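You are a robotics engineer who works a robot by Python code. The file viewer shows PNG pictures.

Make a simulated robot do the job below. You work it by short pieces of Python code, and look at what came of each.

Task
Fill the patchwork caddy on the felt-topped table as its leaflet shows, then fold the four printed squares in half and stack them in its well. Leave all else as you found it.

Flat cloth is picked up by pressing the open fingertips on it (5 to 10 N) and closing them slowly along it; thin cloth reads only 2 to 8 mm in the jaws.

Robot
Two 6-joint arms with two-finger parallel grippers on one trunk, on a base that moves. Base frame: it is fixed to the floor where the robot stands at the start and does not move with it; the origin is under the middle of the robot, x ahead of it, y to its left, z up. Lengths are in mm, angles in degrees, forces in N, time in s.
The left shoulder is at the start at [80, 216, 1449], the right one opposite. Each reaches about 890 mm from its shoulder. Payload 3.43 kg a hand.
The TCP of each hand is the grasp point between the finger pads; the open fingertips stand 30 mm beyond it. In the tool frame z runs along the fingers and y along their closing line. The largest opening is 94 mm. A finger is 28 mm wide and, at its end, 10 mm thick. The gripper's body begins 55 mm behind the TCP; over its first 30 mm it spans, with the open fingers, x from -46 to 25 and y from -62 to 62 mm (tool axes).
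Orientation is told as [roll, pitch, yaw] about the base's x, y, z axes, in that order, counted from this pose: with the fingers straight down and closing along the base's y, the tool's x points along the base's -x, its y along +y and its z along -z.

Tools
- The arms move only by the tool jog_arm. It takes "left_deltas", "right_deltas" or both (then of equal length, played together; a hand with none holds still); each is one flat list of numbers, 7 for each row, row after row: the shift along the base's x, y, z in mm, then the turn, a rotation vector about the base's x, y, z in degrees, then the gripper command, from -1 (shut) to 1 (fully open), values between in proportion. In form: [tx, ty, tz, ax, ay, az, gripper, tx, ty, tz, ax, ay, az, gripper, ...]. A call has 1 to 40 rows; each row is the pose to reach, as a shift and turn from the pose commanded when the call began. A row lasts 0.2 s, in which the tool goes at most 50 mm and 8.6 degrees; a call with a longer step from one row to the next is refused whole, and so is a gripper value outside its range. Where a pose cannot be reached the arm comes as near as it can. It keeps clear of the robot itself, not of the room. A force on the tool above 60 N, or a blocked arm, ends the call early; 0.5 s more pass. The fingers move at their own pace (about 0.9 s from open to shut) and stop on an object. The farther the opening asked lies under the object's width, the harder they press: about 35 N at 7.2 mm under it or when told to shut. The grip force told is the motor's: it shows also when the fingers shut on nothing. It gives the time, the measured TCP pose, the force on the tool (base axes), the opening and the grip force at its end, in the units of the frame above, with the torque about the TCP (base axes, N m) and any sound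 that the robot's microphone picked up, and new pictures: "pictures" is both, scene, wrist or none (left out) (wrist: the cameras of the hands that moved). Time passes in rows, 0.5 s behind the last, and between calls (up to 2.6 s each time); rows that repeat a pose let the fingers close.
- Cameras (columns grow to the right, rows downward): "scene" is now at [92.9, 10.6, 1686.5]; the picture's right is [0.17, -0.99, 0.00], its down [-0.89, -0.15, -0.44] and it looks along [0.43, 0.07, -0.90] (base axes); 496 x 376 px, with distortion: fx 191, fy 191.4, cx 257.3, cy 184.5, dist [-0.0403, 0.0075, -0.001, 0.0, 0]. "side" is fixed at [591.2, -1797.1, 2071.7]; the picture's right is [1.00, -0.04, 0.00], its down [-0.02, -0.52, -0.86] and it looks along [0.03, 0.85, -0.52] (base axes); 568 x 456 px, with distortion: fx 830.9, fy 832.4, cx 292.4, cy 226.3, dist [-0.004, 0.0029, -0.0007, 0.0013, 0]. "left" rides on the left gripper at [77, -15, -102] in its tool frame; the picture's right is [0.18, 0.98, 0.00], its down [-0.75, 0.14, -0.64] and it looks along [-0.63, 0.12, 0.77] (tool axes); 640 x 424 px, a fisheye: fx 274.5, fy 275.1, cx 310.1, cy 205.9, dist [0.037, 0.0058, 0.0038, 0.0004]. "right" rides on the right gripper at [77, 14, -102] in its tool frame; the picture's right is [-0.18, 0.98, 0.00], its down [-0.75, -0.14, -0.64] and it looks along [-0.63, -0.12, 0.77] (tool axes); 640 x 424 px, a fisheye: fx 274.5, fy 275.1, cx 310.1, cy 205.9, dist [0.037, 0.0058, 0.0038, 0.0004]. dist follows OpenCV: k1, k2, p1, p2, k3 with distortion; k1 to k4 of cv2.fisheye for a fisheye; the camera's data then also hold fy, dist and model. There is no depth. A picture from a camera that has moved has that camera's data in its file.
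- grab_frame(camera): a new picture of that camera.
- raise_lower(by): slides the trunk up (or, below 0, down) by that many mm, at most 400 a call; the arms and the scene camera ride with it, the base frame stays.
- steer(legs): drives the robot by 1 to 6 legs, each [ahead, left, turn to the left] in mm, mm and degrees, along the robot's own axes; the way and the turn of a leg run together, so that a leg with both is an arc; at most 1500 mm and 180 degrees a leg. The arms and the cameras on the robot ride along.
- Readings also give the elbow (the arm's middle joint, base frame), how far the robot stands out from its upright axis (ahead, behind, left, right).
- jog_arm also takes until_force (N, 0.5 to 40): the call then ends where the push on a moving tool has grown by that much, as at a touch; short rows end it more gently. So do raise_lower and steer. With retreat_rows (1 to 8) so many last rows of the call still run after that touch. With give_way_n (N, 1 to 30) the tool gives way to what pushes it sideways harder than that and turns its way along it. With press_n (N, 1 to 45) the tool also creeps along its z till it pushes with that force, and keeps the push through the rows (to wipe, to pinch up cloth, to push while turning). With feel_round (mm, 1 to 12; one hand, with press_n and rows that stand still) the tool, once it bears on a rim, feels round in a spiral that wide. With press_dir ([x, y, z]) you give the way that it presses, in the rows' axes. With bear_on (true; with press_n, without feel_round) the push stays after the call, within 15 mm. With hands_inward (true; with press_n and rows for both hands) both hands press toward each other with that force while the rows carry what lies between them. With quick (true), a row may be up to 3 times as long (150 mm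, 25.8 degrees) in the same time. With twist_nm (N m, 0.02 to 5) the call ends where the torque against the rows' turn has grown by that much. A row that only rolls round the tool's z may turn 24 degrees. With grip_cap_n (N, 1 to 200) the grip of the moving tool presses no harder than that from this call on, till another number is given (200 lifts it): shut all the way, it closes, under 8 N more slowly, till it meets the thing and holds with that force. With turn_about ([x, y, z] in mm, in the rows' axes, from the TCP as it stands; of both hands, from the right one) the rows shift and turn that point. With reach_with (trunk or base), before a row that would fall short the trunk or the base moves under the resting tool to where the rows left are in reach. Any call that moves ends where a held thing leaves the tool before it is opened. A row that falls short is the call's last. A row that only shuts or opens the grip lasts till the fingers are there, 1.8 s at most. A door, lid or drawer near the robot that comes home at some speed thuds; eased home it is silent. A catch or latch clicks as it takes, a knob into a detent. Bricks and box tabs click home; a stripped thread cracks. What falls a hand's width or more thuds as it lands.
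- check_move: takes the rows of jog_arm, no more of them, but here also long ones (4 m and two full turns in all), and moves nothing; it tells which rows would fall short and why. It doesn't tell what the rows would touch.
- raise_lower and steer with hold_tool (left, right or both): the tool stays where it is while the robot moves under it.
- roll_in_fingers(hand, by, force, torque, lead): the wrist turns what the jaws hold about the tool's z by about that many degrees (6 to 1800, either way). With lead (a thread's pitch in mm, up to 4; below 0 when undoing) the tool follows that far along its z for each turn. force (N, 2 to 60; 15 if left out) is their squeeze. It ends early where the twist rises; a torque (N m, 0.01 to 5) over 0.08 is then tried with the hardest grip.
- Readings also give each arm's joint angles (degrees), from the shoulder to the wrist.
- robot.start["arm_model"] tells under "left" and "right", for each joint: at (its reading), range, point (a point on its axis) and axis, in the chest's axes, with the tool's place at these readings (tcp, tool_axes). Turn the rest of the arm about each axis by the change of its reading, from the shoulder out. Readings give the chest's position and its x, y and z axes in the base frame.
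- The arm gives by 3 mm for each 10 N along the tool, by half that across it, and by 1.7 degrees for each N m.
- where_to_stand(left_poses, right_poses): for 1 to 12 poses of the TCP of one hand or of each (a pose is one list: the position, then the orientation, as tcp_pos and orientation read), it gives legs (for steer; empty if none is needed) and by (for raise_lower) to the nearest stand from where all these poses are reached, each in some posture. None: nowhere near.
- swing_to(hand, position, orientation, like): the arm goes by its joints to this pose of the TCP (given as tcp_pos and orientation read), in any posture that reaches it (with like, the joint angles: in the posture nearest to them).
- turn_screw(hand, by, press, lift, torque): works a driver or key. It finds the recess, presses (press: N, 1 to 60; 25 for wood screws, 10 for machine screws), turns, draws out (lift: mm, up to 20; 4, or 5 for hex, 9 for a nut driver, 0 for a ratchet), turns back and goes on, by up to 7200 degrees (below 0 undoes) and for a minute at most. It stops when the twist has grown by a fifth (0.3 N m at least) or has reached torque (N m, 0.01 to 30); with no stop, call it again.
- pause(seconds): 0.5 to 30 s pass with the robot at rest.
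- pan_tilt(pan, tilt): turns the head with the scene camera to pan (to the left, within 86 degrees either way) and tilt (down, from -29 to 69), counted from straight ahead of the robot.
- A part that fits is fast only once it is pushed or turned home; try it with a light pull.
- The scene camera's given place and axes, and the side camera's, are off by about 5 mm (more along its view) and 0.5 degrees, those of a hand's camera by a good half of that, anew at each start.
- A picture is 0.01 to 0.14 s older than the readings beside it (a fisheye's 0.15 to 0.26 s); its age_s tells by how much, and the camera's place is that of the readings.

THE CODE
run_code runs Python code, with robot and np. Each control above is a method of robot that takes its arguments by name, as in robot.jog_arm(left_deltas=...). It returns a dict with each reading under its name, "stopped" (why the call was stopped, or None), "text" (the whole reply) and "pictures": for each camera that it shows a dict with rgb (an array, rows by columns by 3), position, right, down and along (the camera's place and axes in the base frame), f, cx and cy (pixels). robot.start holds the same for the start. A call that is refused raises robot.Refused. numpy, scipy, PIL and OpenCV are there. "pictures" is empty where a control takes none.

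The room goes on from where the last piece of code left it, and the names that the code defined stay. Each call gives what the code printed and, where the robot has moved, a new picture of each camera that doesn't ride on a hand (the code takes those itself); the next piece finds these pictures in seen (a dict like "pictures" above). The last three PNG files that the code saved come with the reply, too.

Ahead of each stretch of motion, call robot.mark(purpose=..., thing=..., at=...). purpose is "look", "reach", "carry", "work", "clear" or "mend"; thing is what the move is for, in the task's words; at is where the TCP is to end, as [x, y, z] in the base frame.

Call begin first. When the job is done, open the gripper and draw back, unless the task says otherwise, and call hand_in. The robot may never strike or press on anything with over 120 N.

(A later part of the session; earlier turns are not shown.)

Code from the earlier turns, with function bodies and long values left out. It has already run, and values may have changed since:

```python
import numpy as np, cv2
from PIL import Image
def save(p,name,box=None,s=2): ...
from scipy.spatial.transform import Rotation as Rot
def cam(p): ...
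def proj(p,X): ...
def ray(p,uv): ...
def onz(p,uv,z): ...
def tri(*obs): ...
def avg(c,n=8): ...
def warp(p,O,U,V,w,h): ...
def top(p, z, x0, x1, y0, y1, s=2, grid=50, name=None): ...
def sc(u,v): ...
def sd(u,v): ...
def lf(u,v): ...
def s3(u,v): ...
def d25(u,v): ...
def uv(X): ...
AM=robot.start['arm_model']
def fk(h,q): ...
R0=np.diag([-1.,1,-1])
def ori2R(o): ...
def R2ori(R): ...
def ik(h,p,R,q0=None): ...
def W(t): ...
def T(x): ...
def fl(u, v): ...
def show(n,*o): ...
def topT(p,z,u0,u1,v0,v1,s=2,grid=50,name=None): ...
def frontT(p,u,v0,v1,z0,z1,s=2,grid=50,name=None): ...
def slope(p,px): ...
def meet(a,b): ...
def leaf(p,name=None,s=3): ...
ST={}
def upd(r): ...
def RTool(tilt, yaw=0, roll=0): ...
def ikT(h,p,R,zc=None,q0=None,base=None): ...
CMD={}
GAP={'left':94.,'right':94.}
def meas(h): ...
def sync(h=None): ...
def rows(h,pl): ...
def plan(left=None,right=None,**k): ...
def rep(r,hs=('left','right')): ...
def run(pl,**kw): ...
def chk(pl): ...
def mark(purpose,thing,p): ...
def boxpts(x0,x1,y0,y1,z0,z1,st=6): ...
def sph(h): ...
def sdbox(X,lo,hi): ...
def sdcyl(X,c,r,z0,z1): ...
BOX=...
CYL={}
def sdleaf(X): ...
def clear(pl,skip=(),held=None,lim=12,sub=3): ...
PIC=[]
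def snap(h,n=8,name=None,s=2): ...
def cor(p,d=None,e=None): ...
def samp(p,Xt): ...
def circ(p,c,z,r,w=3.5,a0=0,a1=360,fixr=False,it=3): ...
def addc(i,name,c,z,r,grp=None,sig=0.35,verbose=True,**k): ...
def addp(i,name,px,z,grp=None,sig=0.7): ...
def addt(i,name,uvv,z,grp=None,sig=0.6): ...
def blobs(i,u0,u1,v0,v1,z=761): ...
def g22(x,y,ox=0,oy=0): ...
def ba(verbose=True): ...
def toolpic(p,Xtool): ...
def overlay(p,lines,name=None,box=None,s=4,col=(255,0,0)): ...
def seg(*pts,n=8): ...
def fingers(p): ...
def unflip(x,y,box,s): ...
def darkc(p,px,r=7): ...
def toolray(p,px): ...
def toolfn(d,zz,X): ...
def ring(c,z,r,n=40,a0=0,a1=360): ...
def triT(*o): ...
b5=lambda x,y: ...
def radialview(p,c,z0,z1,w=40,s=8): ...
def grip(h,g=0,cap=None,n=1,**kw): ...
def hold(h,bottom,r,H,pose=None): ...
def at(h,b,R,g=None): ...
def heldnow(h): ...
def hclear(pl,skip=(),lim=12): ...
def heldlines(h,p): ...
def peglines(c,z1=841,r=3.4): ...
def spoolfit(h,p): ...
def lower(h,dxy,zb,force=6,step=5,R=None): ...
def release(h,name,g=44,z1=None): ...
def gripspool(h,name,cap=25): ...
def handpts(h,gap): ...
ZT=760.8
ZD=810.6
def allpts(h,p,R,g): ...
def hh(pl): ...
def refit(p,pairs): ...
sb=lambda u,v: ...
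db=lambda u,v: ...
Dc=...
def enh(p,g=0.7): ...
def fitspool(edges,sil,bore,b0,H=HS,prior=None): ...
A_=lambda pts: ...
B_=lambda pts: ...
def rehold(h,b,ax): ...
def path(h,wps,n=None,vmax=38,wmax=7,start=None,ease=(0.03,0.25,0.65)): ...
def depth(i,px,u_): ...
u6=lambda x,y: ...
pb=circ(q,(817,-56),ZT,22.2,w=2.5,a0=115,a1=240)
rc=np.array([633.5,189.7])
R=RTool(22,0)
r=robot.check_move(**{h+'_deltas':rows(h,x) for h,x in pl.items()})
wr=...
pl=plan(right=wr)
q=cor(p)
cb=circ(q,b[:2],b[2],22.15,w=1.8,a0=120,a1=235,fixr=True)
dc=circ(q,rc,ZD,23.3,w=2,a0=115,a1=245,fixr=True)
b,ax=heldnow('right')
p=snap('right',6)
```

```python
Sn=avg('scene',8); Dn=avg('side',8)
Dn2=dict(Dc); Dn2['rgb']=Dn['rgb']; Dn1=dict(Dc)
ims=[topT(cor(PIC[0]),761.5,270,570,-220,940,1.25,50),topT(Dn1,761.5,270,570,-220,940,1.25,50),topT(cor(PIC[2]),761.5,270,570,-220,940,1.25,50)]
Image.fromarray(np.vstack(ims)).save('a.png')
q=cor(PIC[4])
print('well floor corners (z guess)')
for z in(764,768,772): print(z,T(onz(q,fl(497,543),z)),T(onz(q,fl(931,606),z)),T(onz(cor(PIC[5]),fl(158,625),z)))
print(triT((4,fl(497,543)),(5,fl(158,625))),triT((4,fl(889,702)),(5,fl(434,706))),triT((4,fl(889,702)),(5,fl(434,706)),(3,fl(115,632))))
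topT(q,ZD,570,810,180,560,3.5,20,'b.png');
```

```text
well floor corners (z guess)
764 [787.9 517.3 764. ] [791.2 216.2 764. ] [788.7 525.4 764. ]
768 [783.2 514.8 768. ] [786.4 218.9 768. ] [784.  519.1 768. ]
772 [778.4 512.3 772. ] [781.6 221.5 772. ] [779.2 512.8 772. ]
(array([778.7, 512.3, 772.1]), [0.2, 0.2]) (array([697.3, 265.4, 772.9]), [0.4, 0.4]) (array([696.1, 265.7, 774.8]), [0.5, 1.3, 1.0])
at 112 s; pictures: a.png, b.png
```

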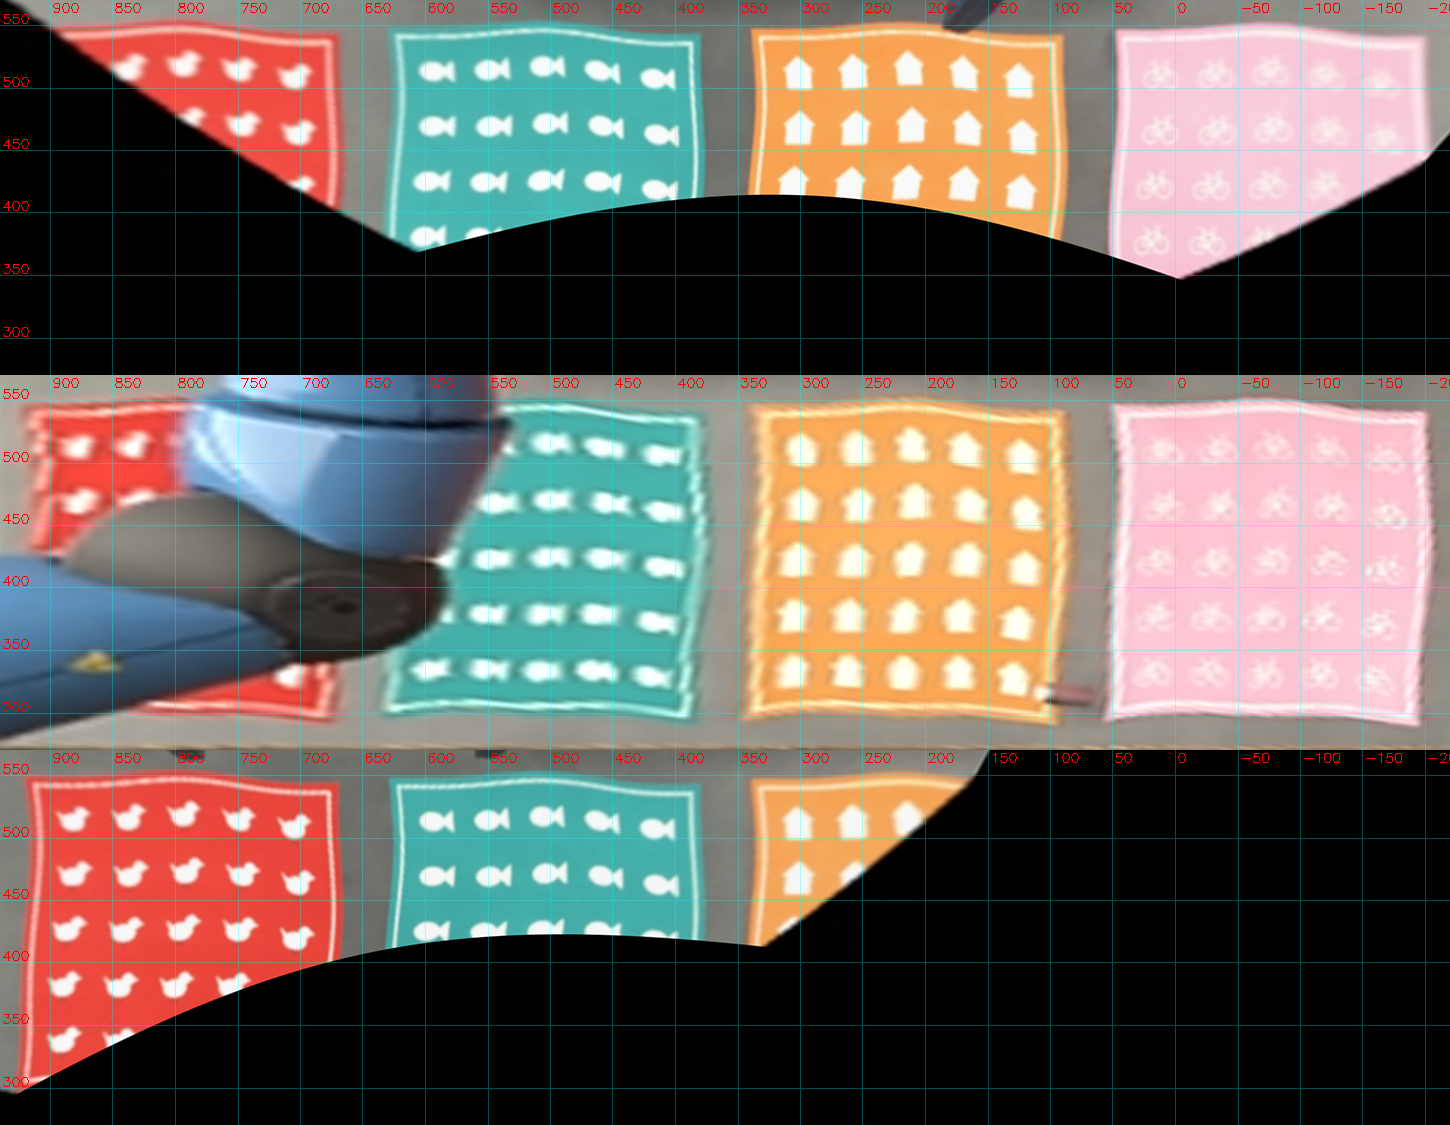

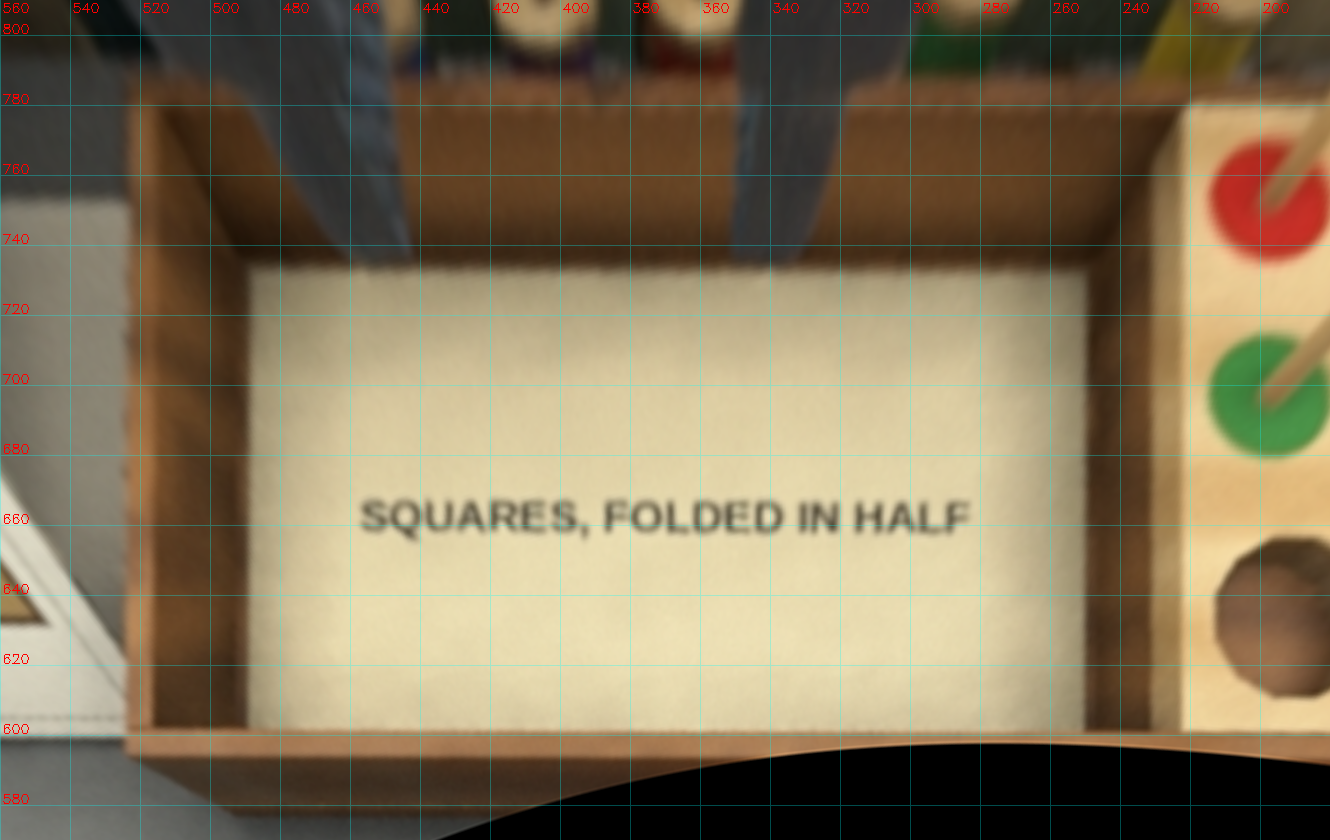

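```python
BOX['floor']=([593,20,760],[789,523,773]); BOX['lwall']=([593,516,760],[789,524,811])
CYL['pin']=((633.6,189.7),22.2,798,848)
for n in 'YORPBG': CYL.pop('peg'+n,None)
def RC(h,tilt=0,yaw=0): return Rot.from_euler('y',-tilt,degrees=True).as_matrix()@Rot.from_euler('z',yaw+(-90 if h=='left' else 90),degrees=True).as_matrix()@R0
def tipat(h,tip,tilt=0,yaw=0,g=None,v=None):
    R=RC(h,tilt,yaw); w=(np.array(tip,float)-30*R[:,2],R,g)
    return w+(v,) if v else w
SQ={'orange':dict(L=(422.5,311.5),R=(417,115.5)),'pink':dict(L=(422,22.5),R=(415.8,-173.5)),'teal':dict(L=(423.5,601),R=(418.5,405)),'red':dict(L=(424.5,890.5),R=(419.5,694.5))}
WV={'left':369+97.3,'right':369-97.3}
for zc,base,sqs in((1382,(75,252),('orange','pink')),(1382,(75,510),('teal','red'))):
    print('stand',base)
    for h in('left','right'):
        L_=[]
        for s in sqs:
            c=SQ[s][h[0].upper()]; L_+=[(s,(c[0],c[1],761),0),(s+' up',(c[0]+20,c[1],900),8)]
        L_+=[('over',(600,WV[h],935),20),('touch',(772,WV[h],880),25),('end',(655,WV[h],785),25)]
        for n,tip,t in L_:
            w=tipat(h,tip,t); az=0; q0=np.array(AM[h]['at']); q0[6]=-90
            q_,e,pts=ikT(h,w[0],w[1],zc,q0,base); print(' ',h,n,q_,round(e,1),'elb',pts[3].round(),'wr',pts[5].round())
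sav=dict(CMD); savg=dict(GAP)
for h in CMD: CMD[h]=tipat(h,(430,WV[h],900),5)[:2]; GAP[h]=4
pl=plan(**{h:[tipat(h,(600,WV[h],938),20),tipat(h,(740,WV[h],915),27),tipat(h,(772,WV[h],882),28),tipat(h,(735,WV[h],868),26),tipat(h,(685,WV[h],825),25),tipat(h,(655,WV[h],785),25,0,16)] for h in CMD})
clear(pl,lim=40); hh(pl)
CMD.update(sav); GAP.update(savg)
```

```text
stand (75, 252)
  left orange [-30.4  -7.1   0.   99.8  -0.  -92.7 -59.8] 0.0 elb [ 147.  472. 1018.] wr [423. 312. 996.]
  left orange up [ -31.6   -5.6    0.   123.3   -4.5 -110.8  -60.4] 0.0 elb [ 155.  467. 1018.] wr [ 410.  312. 1133.]
  left pink [-59.2  30.    0.   50.1   0.  -80.1 -31. ] 0.0 elb [ 264.  285. 1087.] wr [422.  22. 996.]
  left pink up [ -60.4   27.2    0.    79.5   -7.1 -102.6  -31.6] 0.0 elb [ 253.  296. 1077.] wr [ 409.   22. 1133.]
  left over [  -0.4    5.8    0.   114.9   -0.1 -100.7  -89.8] 0.0 elb [ 228.  468. 1025.] wr [ 520.  466. 1156.]
  left touch [ -0.4  27.3   0.   72.1  -0.1 -74.5 -89.8] 0.0 elb [ 353.  467. 1077.] wr [ 673.  466. 1093.]
  left end [ -0.4   7.4   0.   83.9  -0.1 -66.3 -89.8] 0.0 elb [ 237.  468. 1028.] wr [556. 466. 998.]
  right orange [-16.6 -13.    0.  105.2   0.  -92.2 -73.2] 0.0 elb [ 112.   23. 1021.] wr [417. 116. 996.]
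  right orange up [ -17.4  -11.8    0.   129.2   -2.6 -109.7  -73.4] 0.0 elb [ 119.   25. 1020.] wr [ 404.  116. 1133.]
  right pink [  39.1   -3.4    0.    96.    -0.   -92.7 -128.9] 0.0 elb [ 168.   27. 1018.] wr [ 416. -174.  996.]
  right pink up [  40.5   -1.7    0.   119.2    5.5 -111.3 -128. ] 0.0 elb [ 175.   20. 1019.] wr [ 403. -174. 1133.]
  right over [ -32.6   15.8    0.   101.5  -10.9 -100.   -60.7] 0.0 elb [ 268.  109. 1044.] wr [ 520.  272. 1156.]
  right touch [-24.2  37.4   0.   55.1 -10.7 -69.7 -63.8] 0.0 elb [ 383.  140. 1117.] wr [ 673.  272. 1093.]
  right end [-30.2  18.3   0.   69.1 -13.5 -66.1 -56.4] 0.0 elb [ 284.  112. 1050.] wr [556. 272. 998.]
stand (75, 510)
  left teal [-25.1  -9.3   0.  101.9  -0.  -92.6 -65.1] 0.0 elb [ 134.  735. 1019.] wr [424. 601. 996.]
  left teal up [ -26.1   -7.9    0.   125.5   -3.7 -110.4  -65.6] 0.0 elb [ 142.  732. 1018.] wr [ 411.  601. 1133.]
  left red [  31.1   -6.2    0.    98.9   -0.   -92.7 -121.3] 0.0 elb [ 152.  725. 1018.] wr [425. 891. 996.]
  left red up [  32.4   -4.7    0.   122.3    4.6 -110.9 -120.7] 0.0 elb [ 160.  730. 1018.] wr [ 412.  891. 1133.]
  left over [-35.6  18.    0.   98.2 -11.6 -99.5 -58.2] 0.0 elb [ 274.  641. 1049.] wr [ 520.  466. 1156.]
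  left touch [-26.8  40.2   0.   49.8 -11.8 -67.9 -61.1] 0.0 elb [ 389.  608. 1130.] wr [ 673.  466. 1093.]
  left end [-33.1  20.9   0.   65.1 -14.6 -65.4 -53.4] 0.0 elb [ 292.  637. 1057.] wr [556. 466. 998.]
  right teal [-22.6 -11.1   0.  103.6   0.  -92.5 -67.2] 0.0 elb [ 125.  282. 1019.] wr [419. 405. 996.]
  right teal up [ -23.6   -9.8    0.   127.3   -3.4 -110.2  -67.6] 0.0 elb [ 133.  284. 1019.] wr [ 406.  405. 1133.]
  right red [-56.4  21.2   0.   64.3   0.  -85.5 -33.4] 0.0 elb [ 247.  433. 1058.] wr [420. 695. 996.]
  right red up [ -57.7   20.6    0.    90.    -7.  -106.2  -34.4] 0.0 elb [ 242.  432. 1056.] wr [ 407.  695. 1133.]
  right over [   3.8    5.7    0.   115.     1.3 -100.8  -93.1] 0.0 elb [ 228.  290. 1025.] wr [ 520.  272. 1156.]
  right touch [  2.7  27.2   0.   72.4   1.1 -74.6 -92.6] 0.0 elb [ 354.  286. 1077.] wr [ 673.  272. 1093.]
  right end [  3.5   7.3   0.   84.1   1.5 -66.4 -93.6] 0.0 elb [ 238.  290. 1027.] wr [556. 272. 998.]
left 16 rows; near: {('body', 'counter'): (14.1, 8), ('flange', 'counter'): (37.0, 9), ('cam', 'leaf'): (38.2, 9), ('finger', 'lwall'): (35.7, 15), ('finger', 'floor'): (4.2, 15), ('finger', 'table'): (16.2, 15), ('finger', 'front'): (10.6, 15), ('body', 'front'): (35.2, 15)}
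right 16 rows; near: {('body', 'counter'): (14.1, 8), ('flange', 'counter'): (37.0, 9), ('finger', 'deck'): (35.7, 15), ('finger', 'floor'): (4.2, 15), ('finger', 'table'): (16.2, 15), ('finger', 'front'): (10.6, 15), ('body', 'front'): (35.2, 15), ('body', 'pin'): (39.1, 15)}
hand-hand (np.float64(102.6), 0)
at 112 s; pictures: none, as the robot has not moved
```

```python
mark('clear','pincushion',CMD['right'][0]+[0,0,80])
r=upd(robot.raise_lower(by=80)); sync(); rep(r); print(ST['chest position'])
def hover(s,z=790,g=46): return {h:tipat(h,(*SQ[s][h[0].upper()],z),0,-1.6,g) for h in('left','right')}
hv=hover('orange')
pl=plan(left=[tipat('left',(450,335,850),5,20,46),hv['left']+(24,)],right=[(np.array([500,130,895]),RC('right',8,-30),46),hv['right']+(24,)],wmax=7.8)
clear(pl,lim=25); hh(pl)
r=robot.check_move(**{h+'_deltas':rows(h,x) for h,x in pl.items()}); print(r['text'])
if 'every row' in r['text']:
    mark('reach','orange printed square',hv['right'][0]-[0,0,29])
    run(pl); pL=snap('left',6,'a.png'); pR=snap('right',6,'b.png')
    Image.fromarray(np.hstack([topT(cor(p),761.5,270,570,60,370,2.3,25) for p in(pL,pR)])).save('c.png')
```

```text
t 114.0 stopped None
  left T [519.  400.  959.4] err [0. 0. 0.] [0. 0. 0.] F [-0.3  1.3  1.3] gap 41.8 gf 0.1
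  right T [624.6 190.3 924. ] err [0. 0. 0.] [0. 0. 0.] F [-2.2  1.1  0.1] gap 52.5 gf 0.0
[16.2, 262.4, 1382.4]
left 16 rows; near: {}
right 16 rows; near: {}
hand-hand (np.float64(101.1), 0)
every row is in reach
t 117.4 stopped None
  left T [422.7 312.1 820.8] err [0.2 0.6 0.8] [ 0.1 -0.2 -0. ] F [0.5 1.7 1.5] gap 44.8 gf 0.1
  right T [417.7 115.2 820.7] err [ 0.7 -0.3  0.7] [-0.1 -0.2 -0.2] F [-2.1 -1.2  0.2] gap 46.5 gf 0.2
   ["left joints allow a turn about the tool's z of: [110.0, -230.0]", "right joints allow a turn about the tool's z of: [240.0, -100.0]"]
pic 57 left
pic 58 right
at 117 s; pictures: scene, side, a.png, b.png, c.png
```

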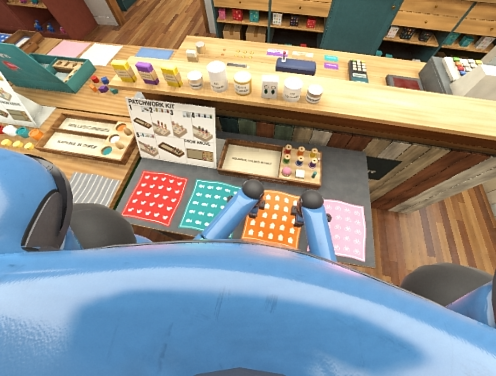

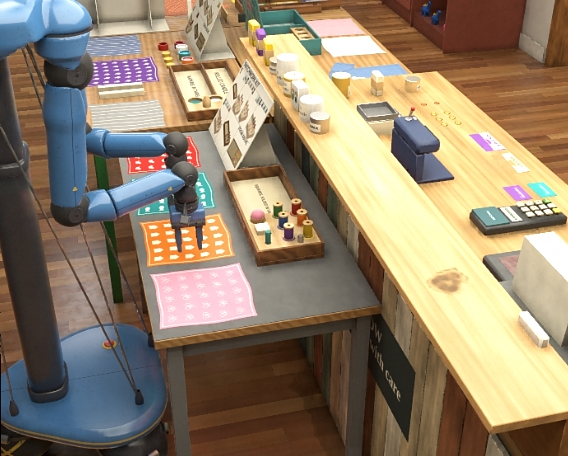

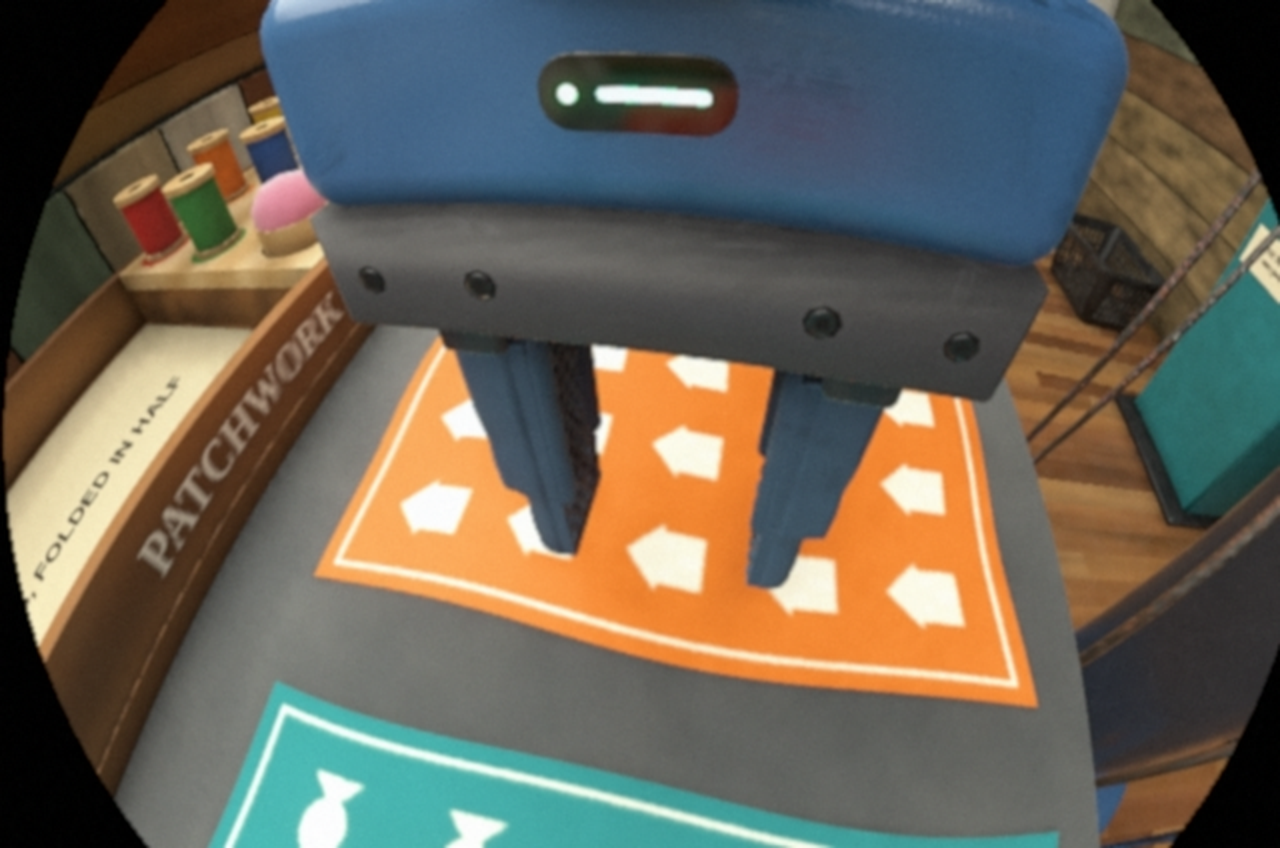

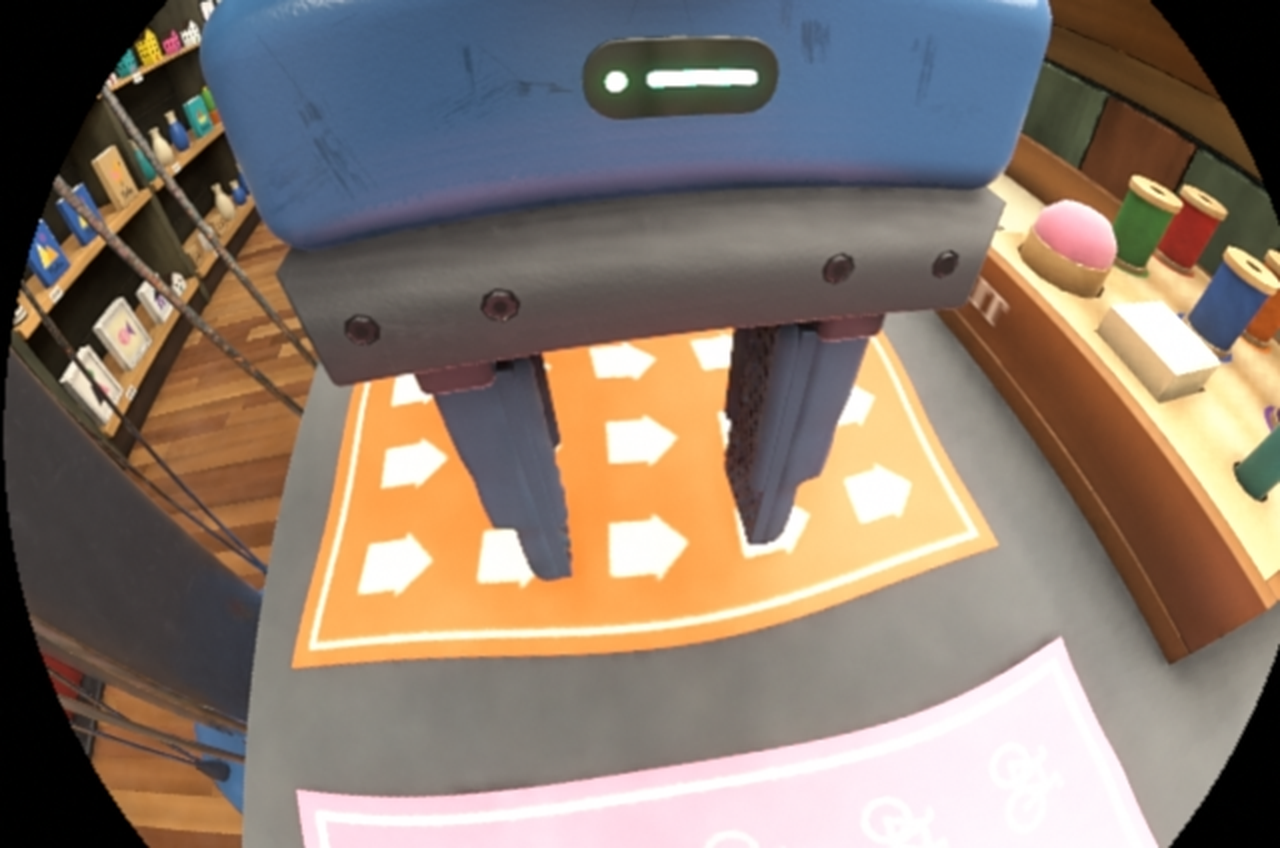

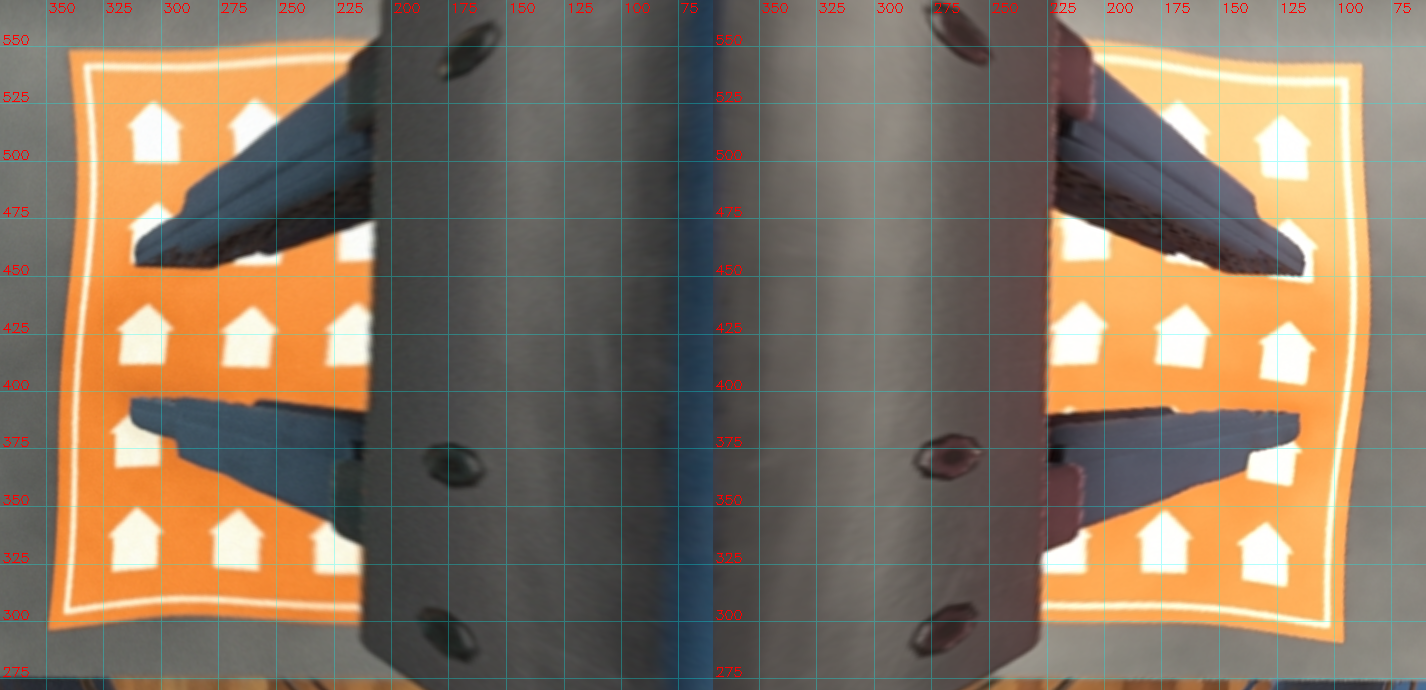

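```python
HH=('left','right')
def pinch(L_,R_c,g0=46,yaw=-1.6,force=8):
    pl=plan(left=[tipat('left',(*L_,764.5),0,yaw,g0)],right=[tipat('right',(*R_c,764.5),0,yaw,g0)],vmax=14,ease=(0.3,))
    run(pl)
    gs=[g0]*4+list(np.linspace(g0,0,9)[1:])+[0]*2
    r=run({h:[(CMD[h][0],CMD[h][1],g) for g in gs] for h in HH},press_n=force,grip_cap_n=200)
    return r
mark('work','orange printed square',(420,213,791))
pinch((423.3,311.8),(417.3,115.2))
pL=snap('left',6,'a.png'); pR=snap('right',6,'b.png')
```

```text
t 118.6 stopped None
  left T [423.6 312.1 795.4] err [0.3 0.3 0.9] [ 0.1 -0.2  0.1] F [-0.2  0.8  3.1] gap 44.8 gf 0.0
  right T [418.3 115.4 795.6] err [1.  0.2 1.1] [-0.1 -0.3 -0.2] F [-1.2  0.1  1.2] gap 46.5 gf 0.0
   ["left joints allow a turn about the tool's z of: [110.0, -230.0]", "right joints allow a turn about the tool's z of: [240.0, -100.0]"]
t 124.1 stopped None
  left T [423.8 311.7 791.2] err [0. 0. 0.] [0. 0. 0.] F [-0.6 -0.3 10.5] gap 0.0 gf 26.7
  right T [417.9 116.3 791.5] err [0. 0. 0.] [0. 0. 0.] F [-1.5  3.2  5. ] gap 2.0 gf 34.7
   ["left joints allow a turn about the tool's z of: [110.0, -230.0]", "right joints allow a turn about the tool's z of: [240.0, -100.0]"]
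pic 59 left
pic 60 right
at 124 s; pictures: scene, side, a.png, b.png
```

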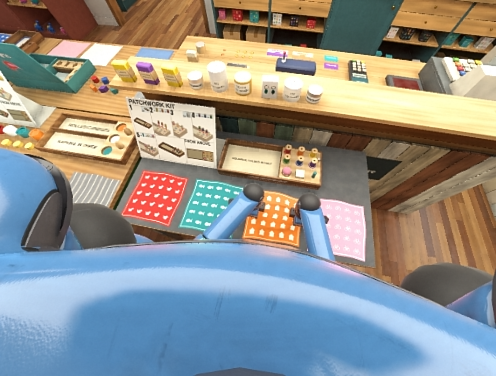

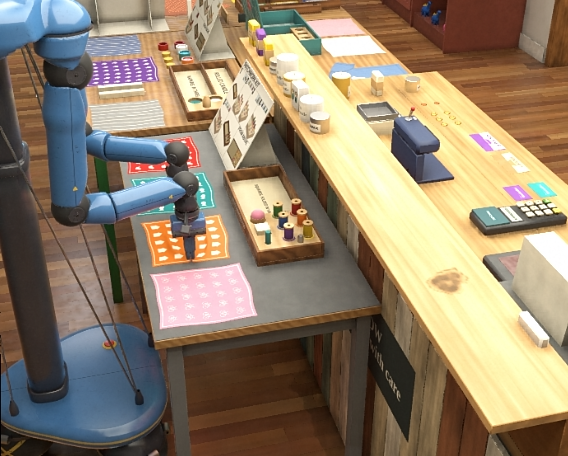

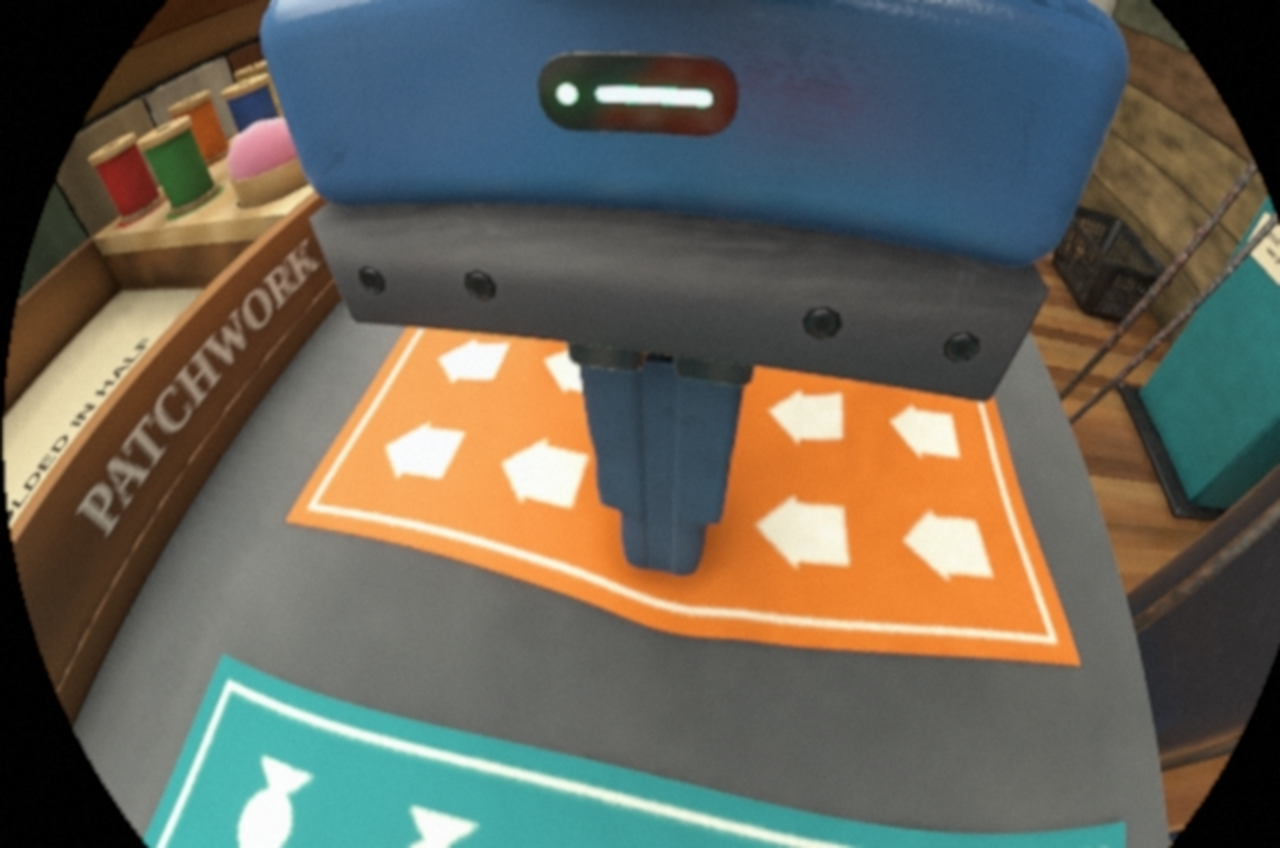

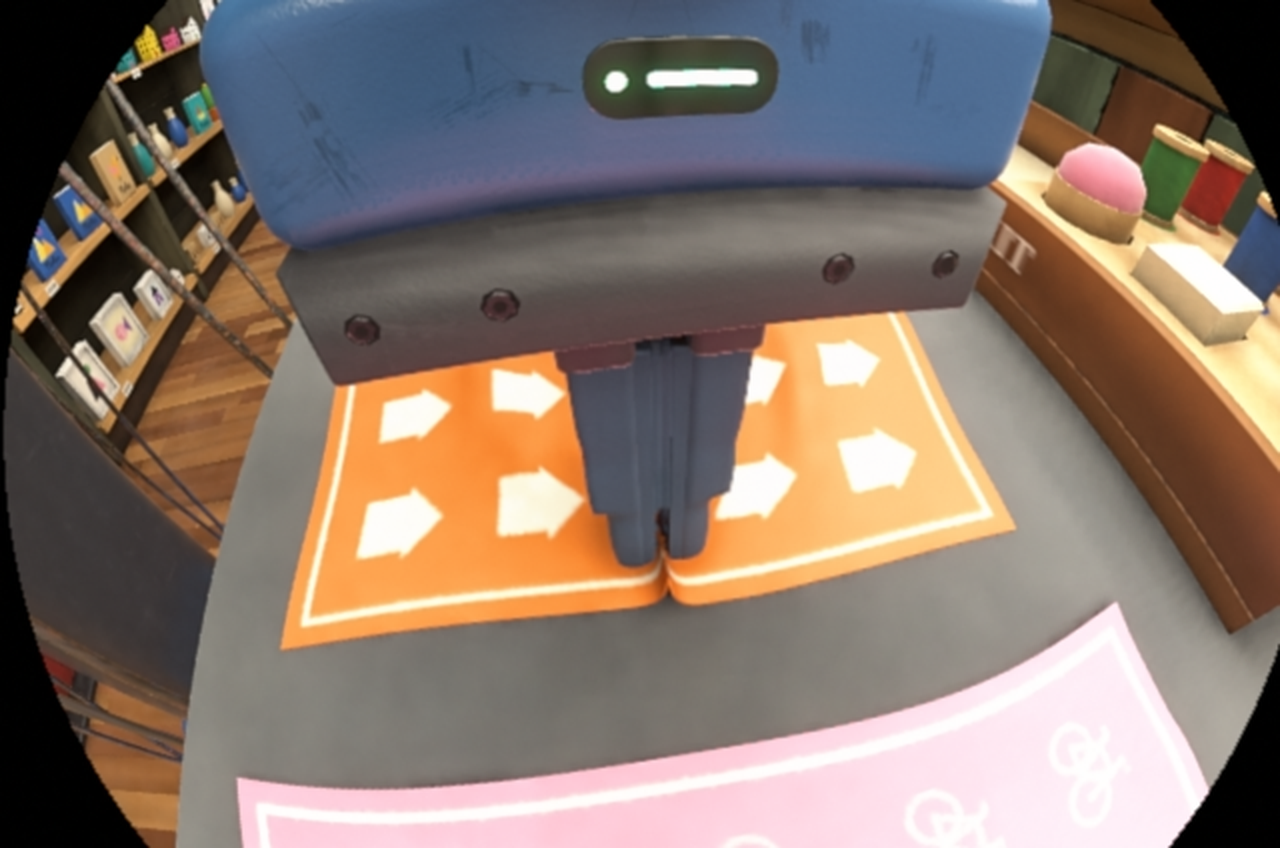

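```python
Image.fromarray(np.hstack([topT(cor(p),761.5,270,570,60,370,2.3,25) for p in(pL,pR)])).save('c.png')
Image.fromarray(np.hstack([overlay(pL,[],None,(270,230,390,340),6),overlay(pR,[],None,(270,220,390,330),6)])).save('a.png')
print(r['text'] if False else '')
```

```text
at 124 s; pictures: c.png, a.png
```

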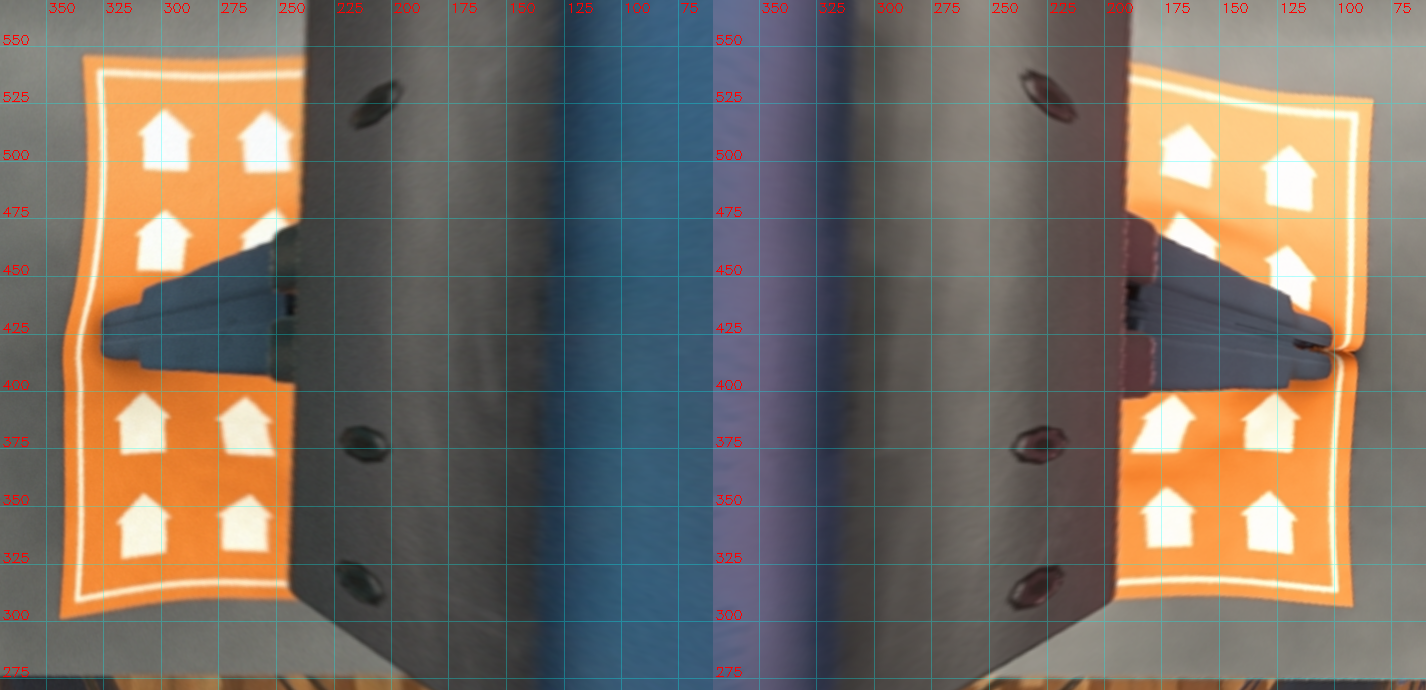

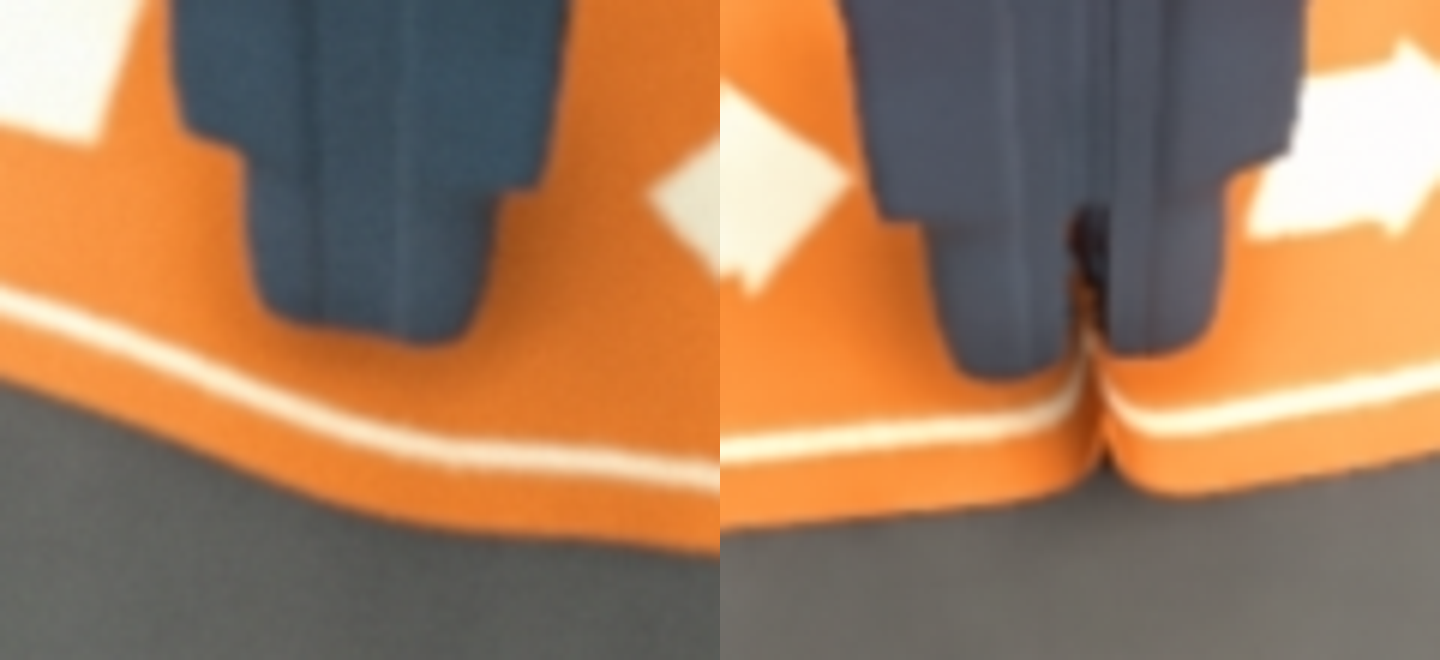

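```python
mark('mend','orange printed square',(423.3,306,791))
P_,R_=CMD['left']
pl={'left':[(P_+[0,0,9],R_,0),(P_+[0,-2,17],R_,25),(P_+[0,-5,20],R_,52),(P_+[0,-6,20],R_,52)]}
run(pl)
pL=snap('left',6,'a.png'); topT(cor(pL),761.5,270,570,200,380,3,25,'b.png');
```

```text
t 125.3 stopped None
  left T [423.2 306.6 808.5] err [-0.6  0.9 -2.7] [-0.  -0.1 -0. ] F [-0.1  1.4 -0.2] gap 52.5 gf 0.0
   ["left joints allow a turn about the tool's z of: [110.0, -230.0]"]
pic 61 left
at 125 s; pictures: scene, side, a.png, b.png
```

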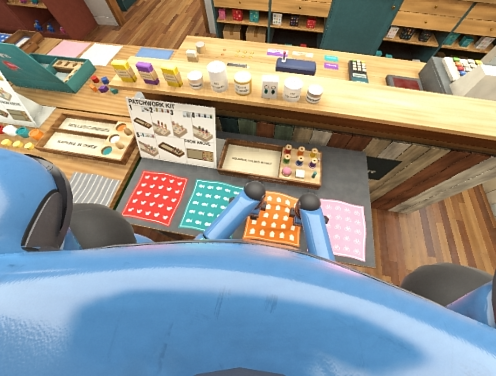

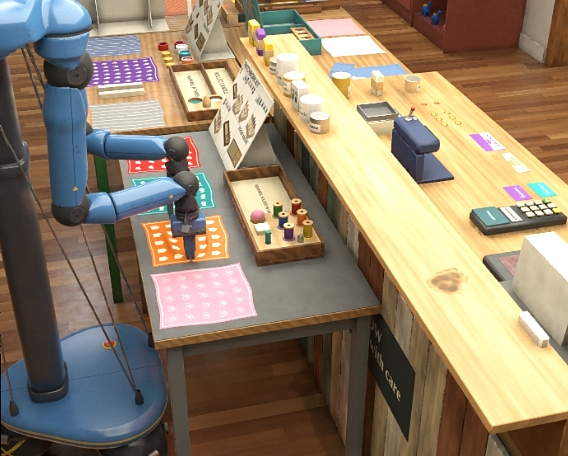

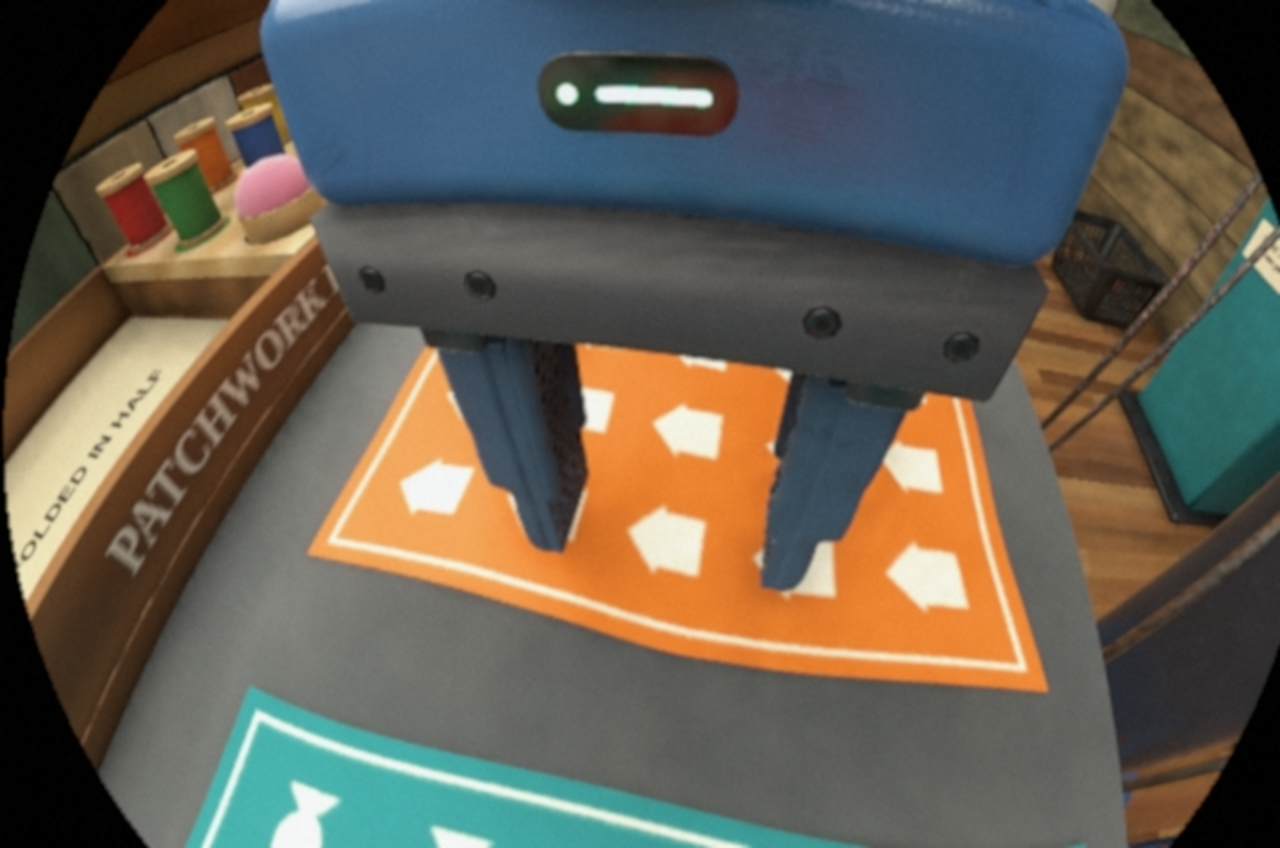

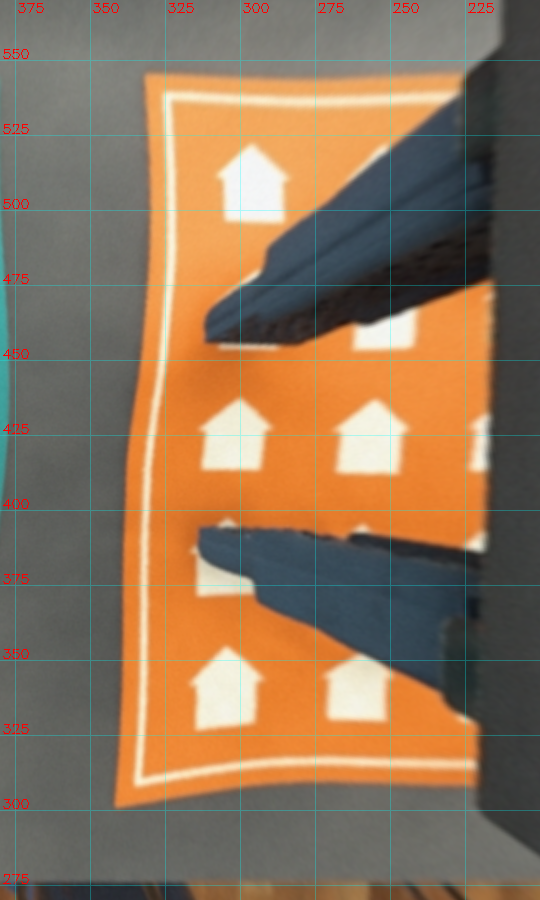

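```python
sync('left')
pl=plan(left=[tipat('left',(424.2,308,764),0,-1.6,62)],vmax=9,ease=(0.3,))
pl['left']=[(p,R,62) for p,R,g in pl['left']]
run(pl)
gs=[62]*3+list(np.linspace(62,0,13)[1:])+[0]*2
r=run({'left':[(CMD['left'][0],CMD['left'][1],g) for g in gs]},press_n=8)
pL=snap('left',6,'a.png'); topT(cor(pL),761.5,270,570,200,380,3,25,'b.png');
```

```text
t 126.1 stopped None
  left T [424.6 308.4 793.3] err [ 0.4  0.4 -0.7] [0.  0.2 0.1] F [-0.2 -0.7  0.9] gap 62.5 gf 0.1
   ["left joints allow a turn about the tool's z of: [110.0, -230.0]"]
t 129.8 stopped stopped in row 9 (left hand): the held thing left the tool; the commanded pose is now the measured one
  left T [425.  307.2 791.5] err [0. 0. 0.] [0. 0. 0.] F [-0.5 -0.4  1.8] gap 30.0 gf 0.1
   ["left joints allow a turn about the tool's z of: [110.0, -230.0]", 'stopped in row 9 (left hand): the held thing left the tool; the commanded pose is now the measured one']
pic 62 left
at 130 s; pictures: scene, side, a.png, b.png
```

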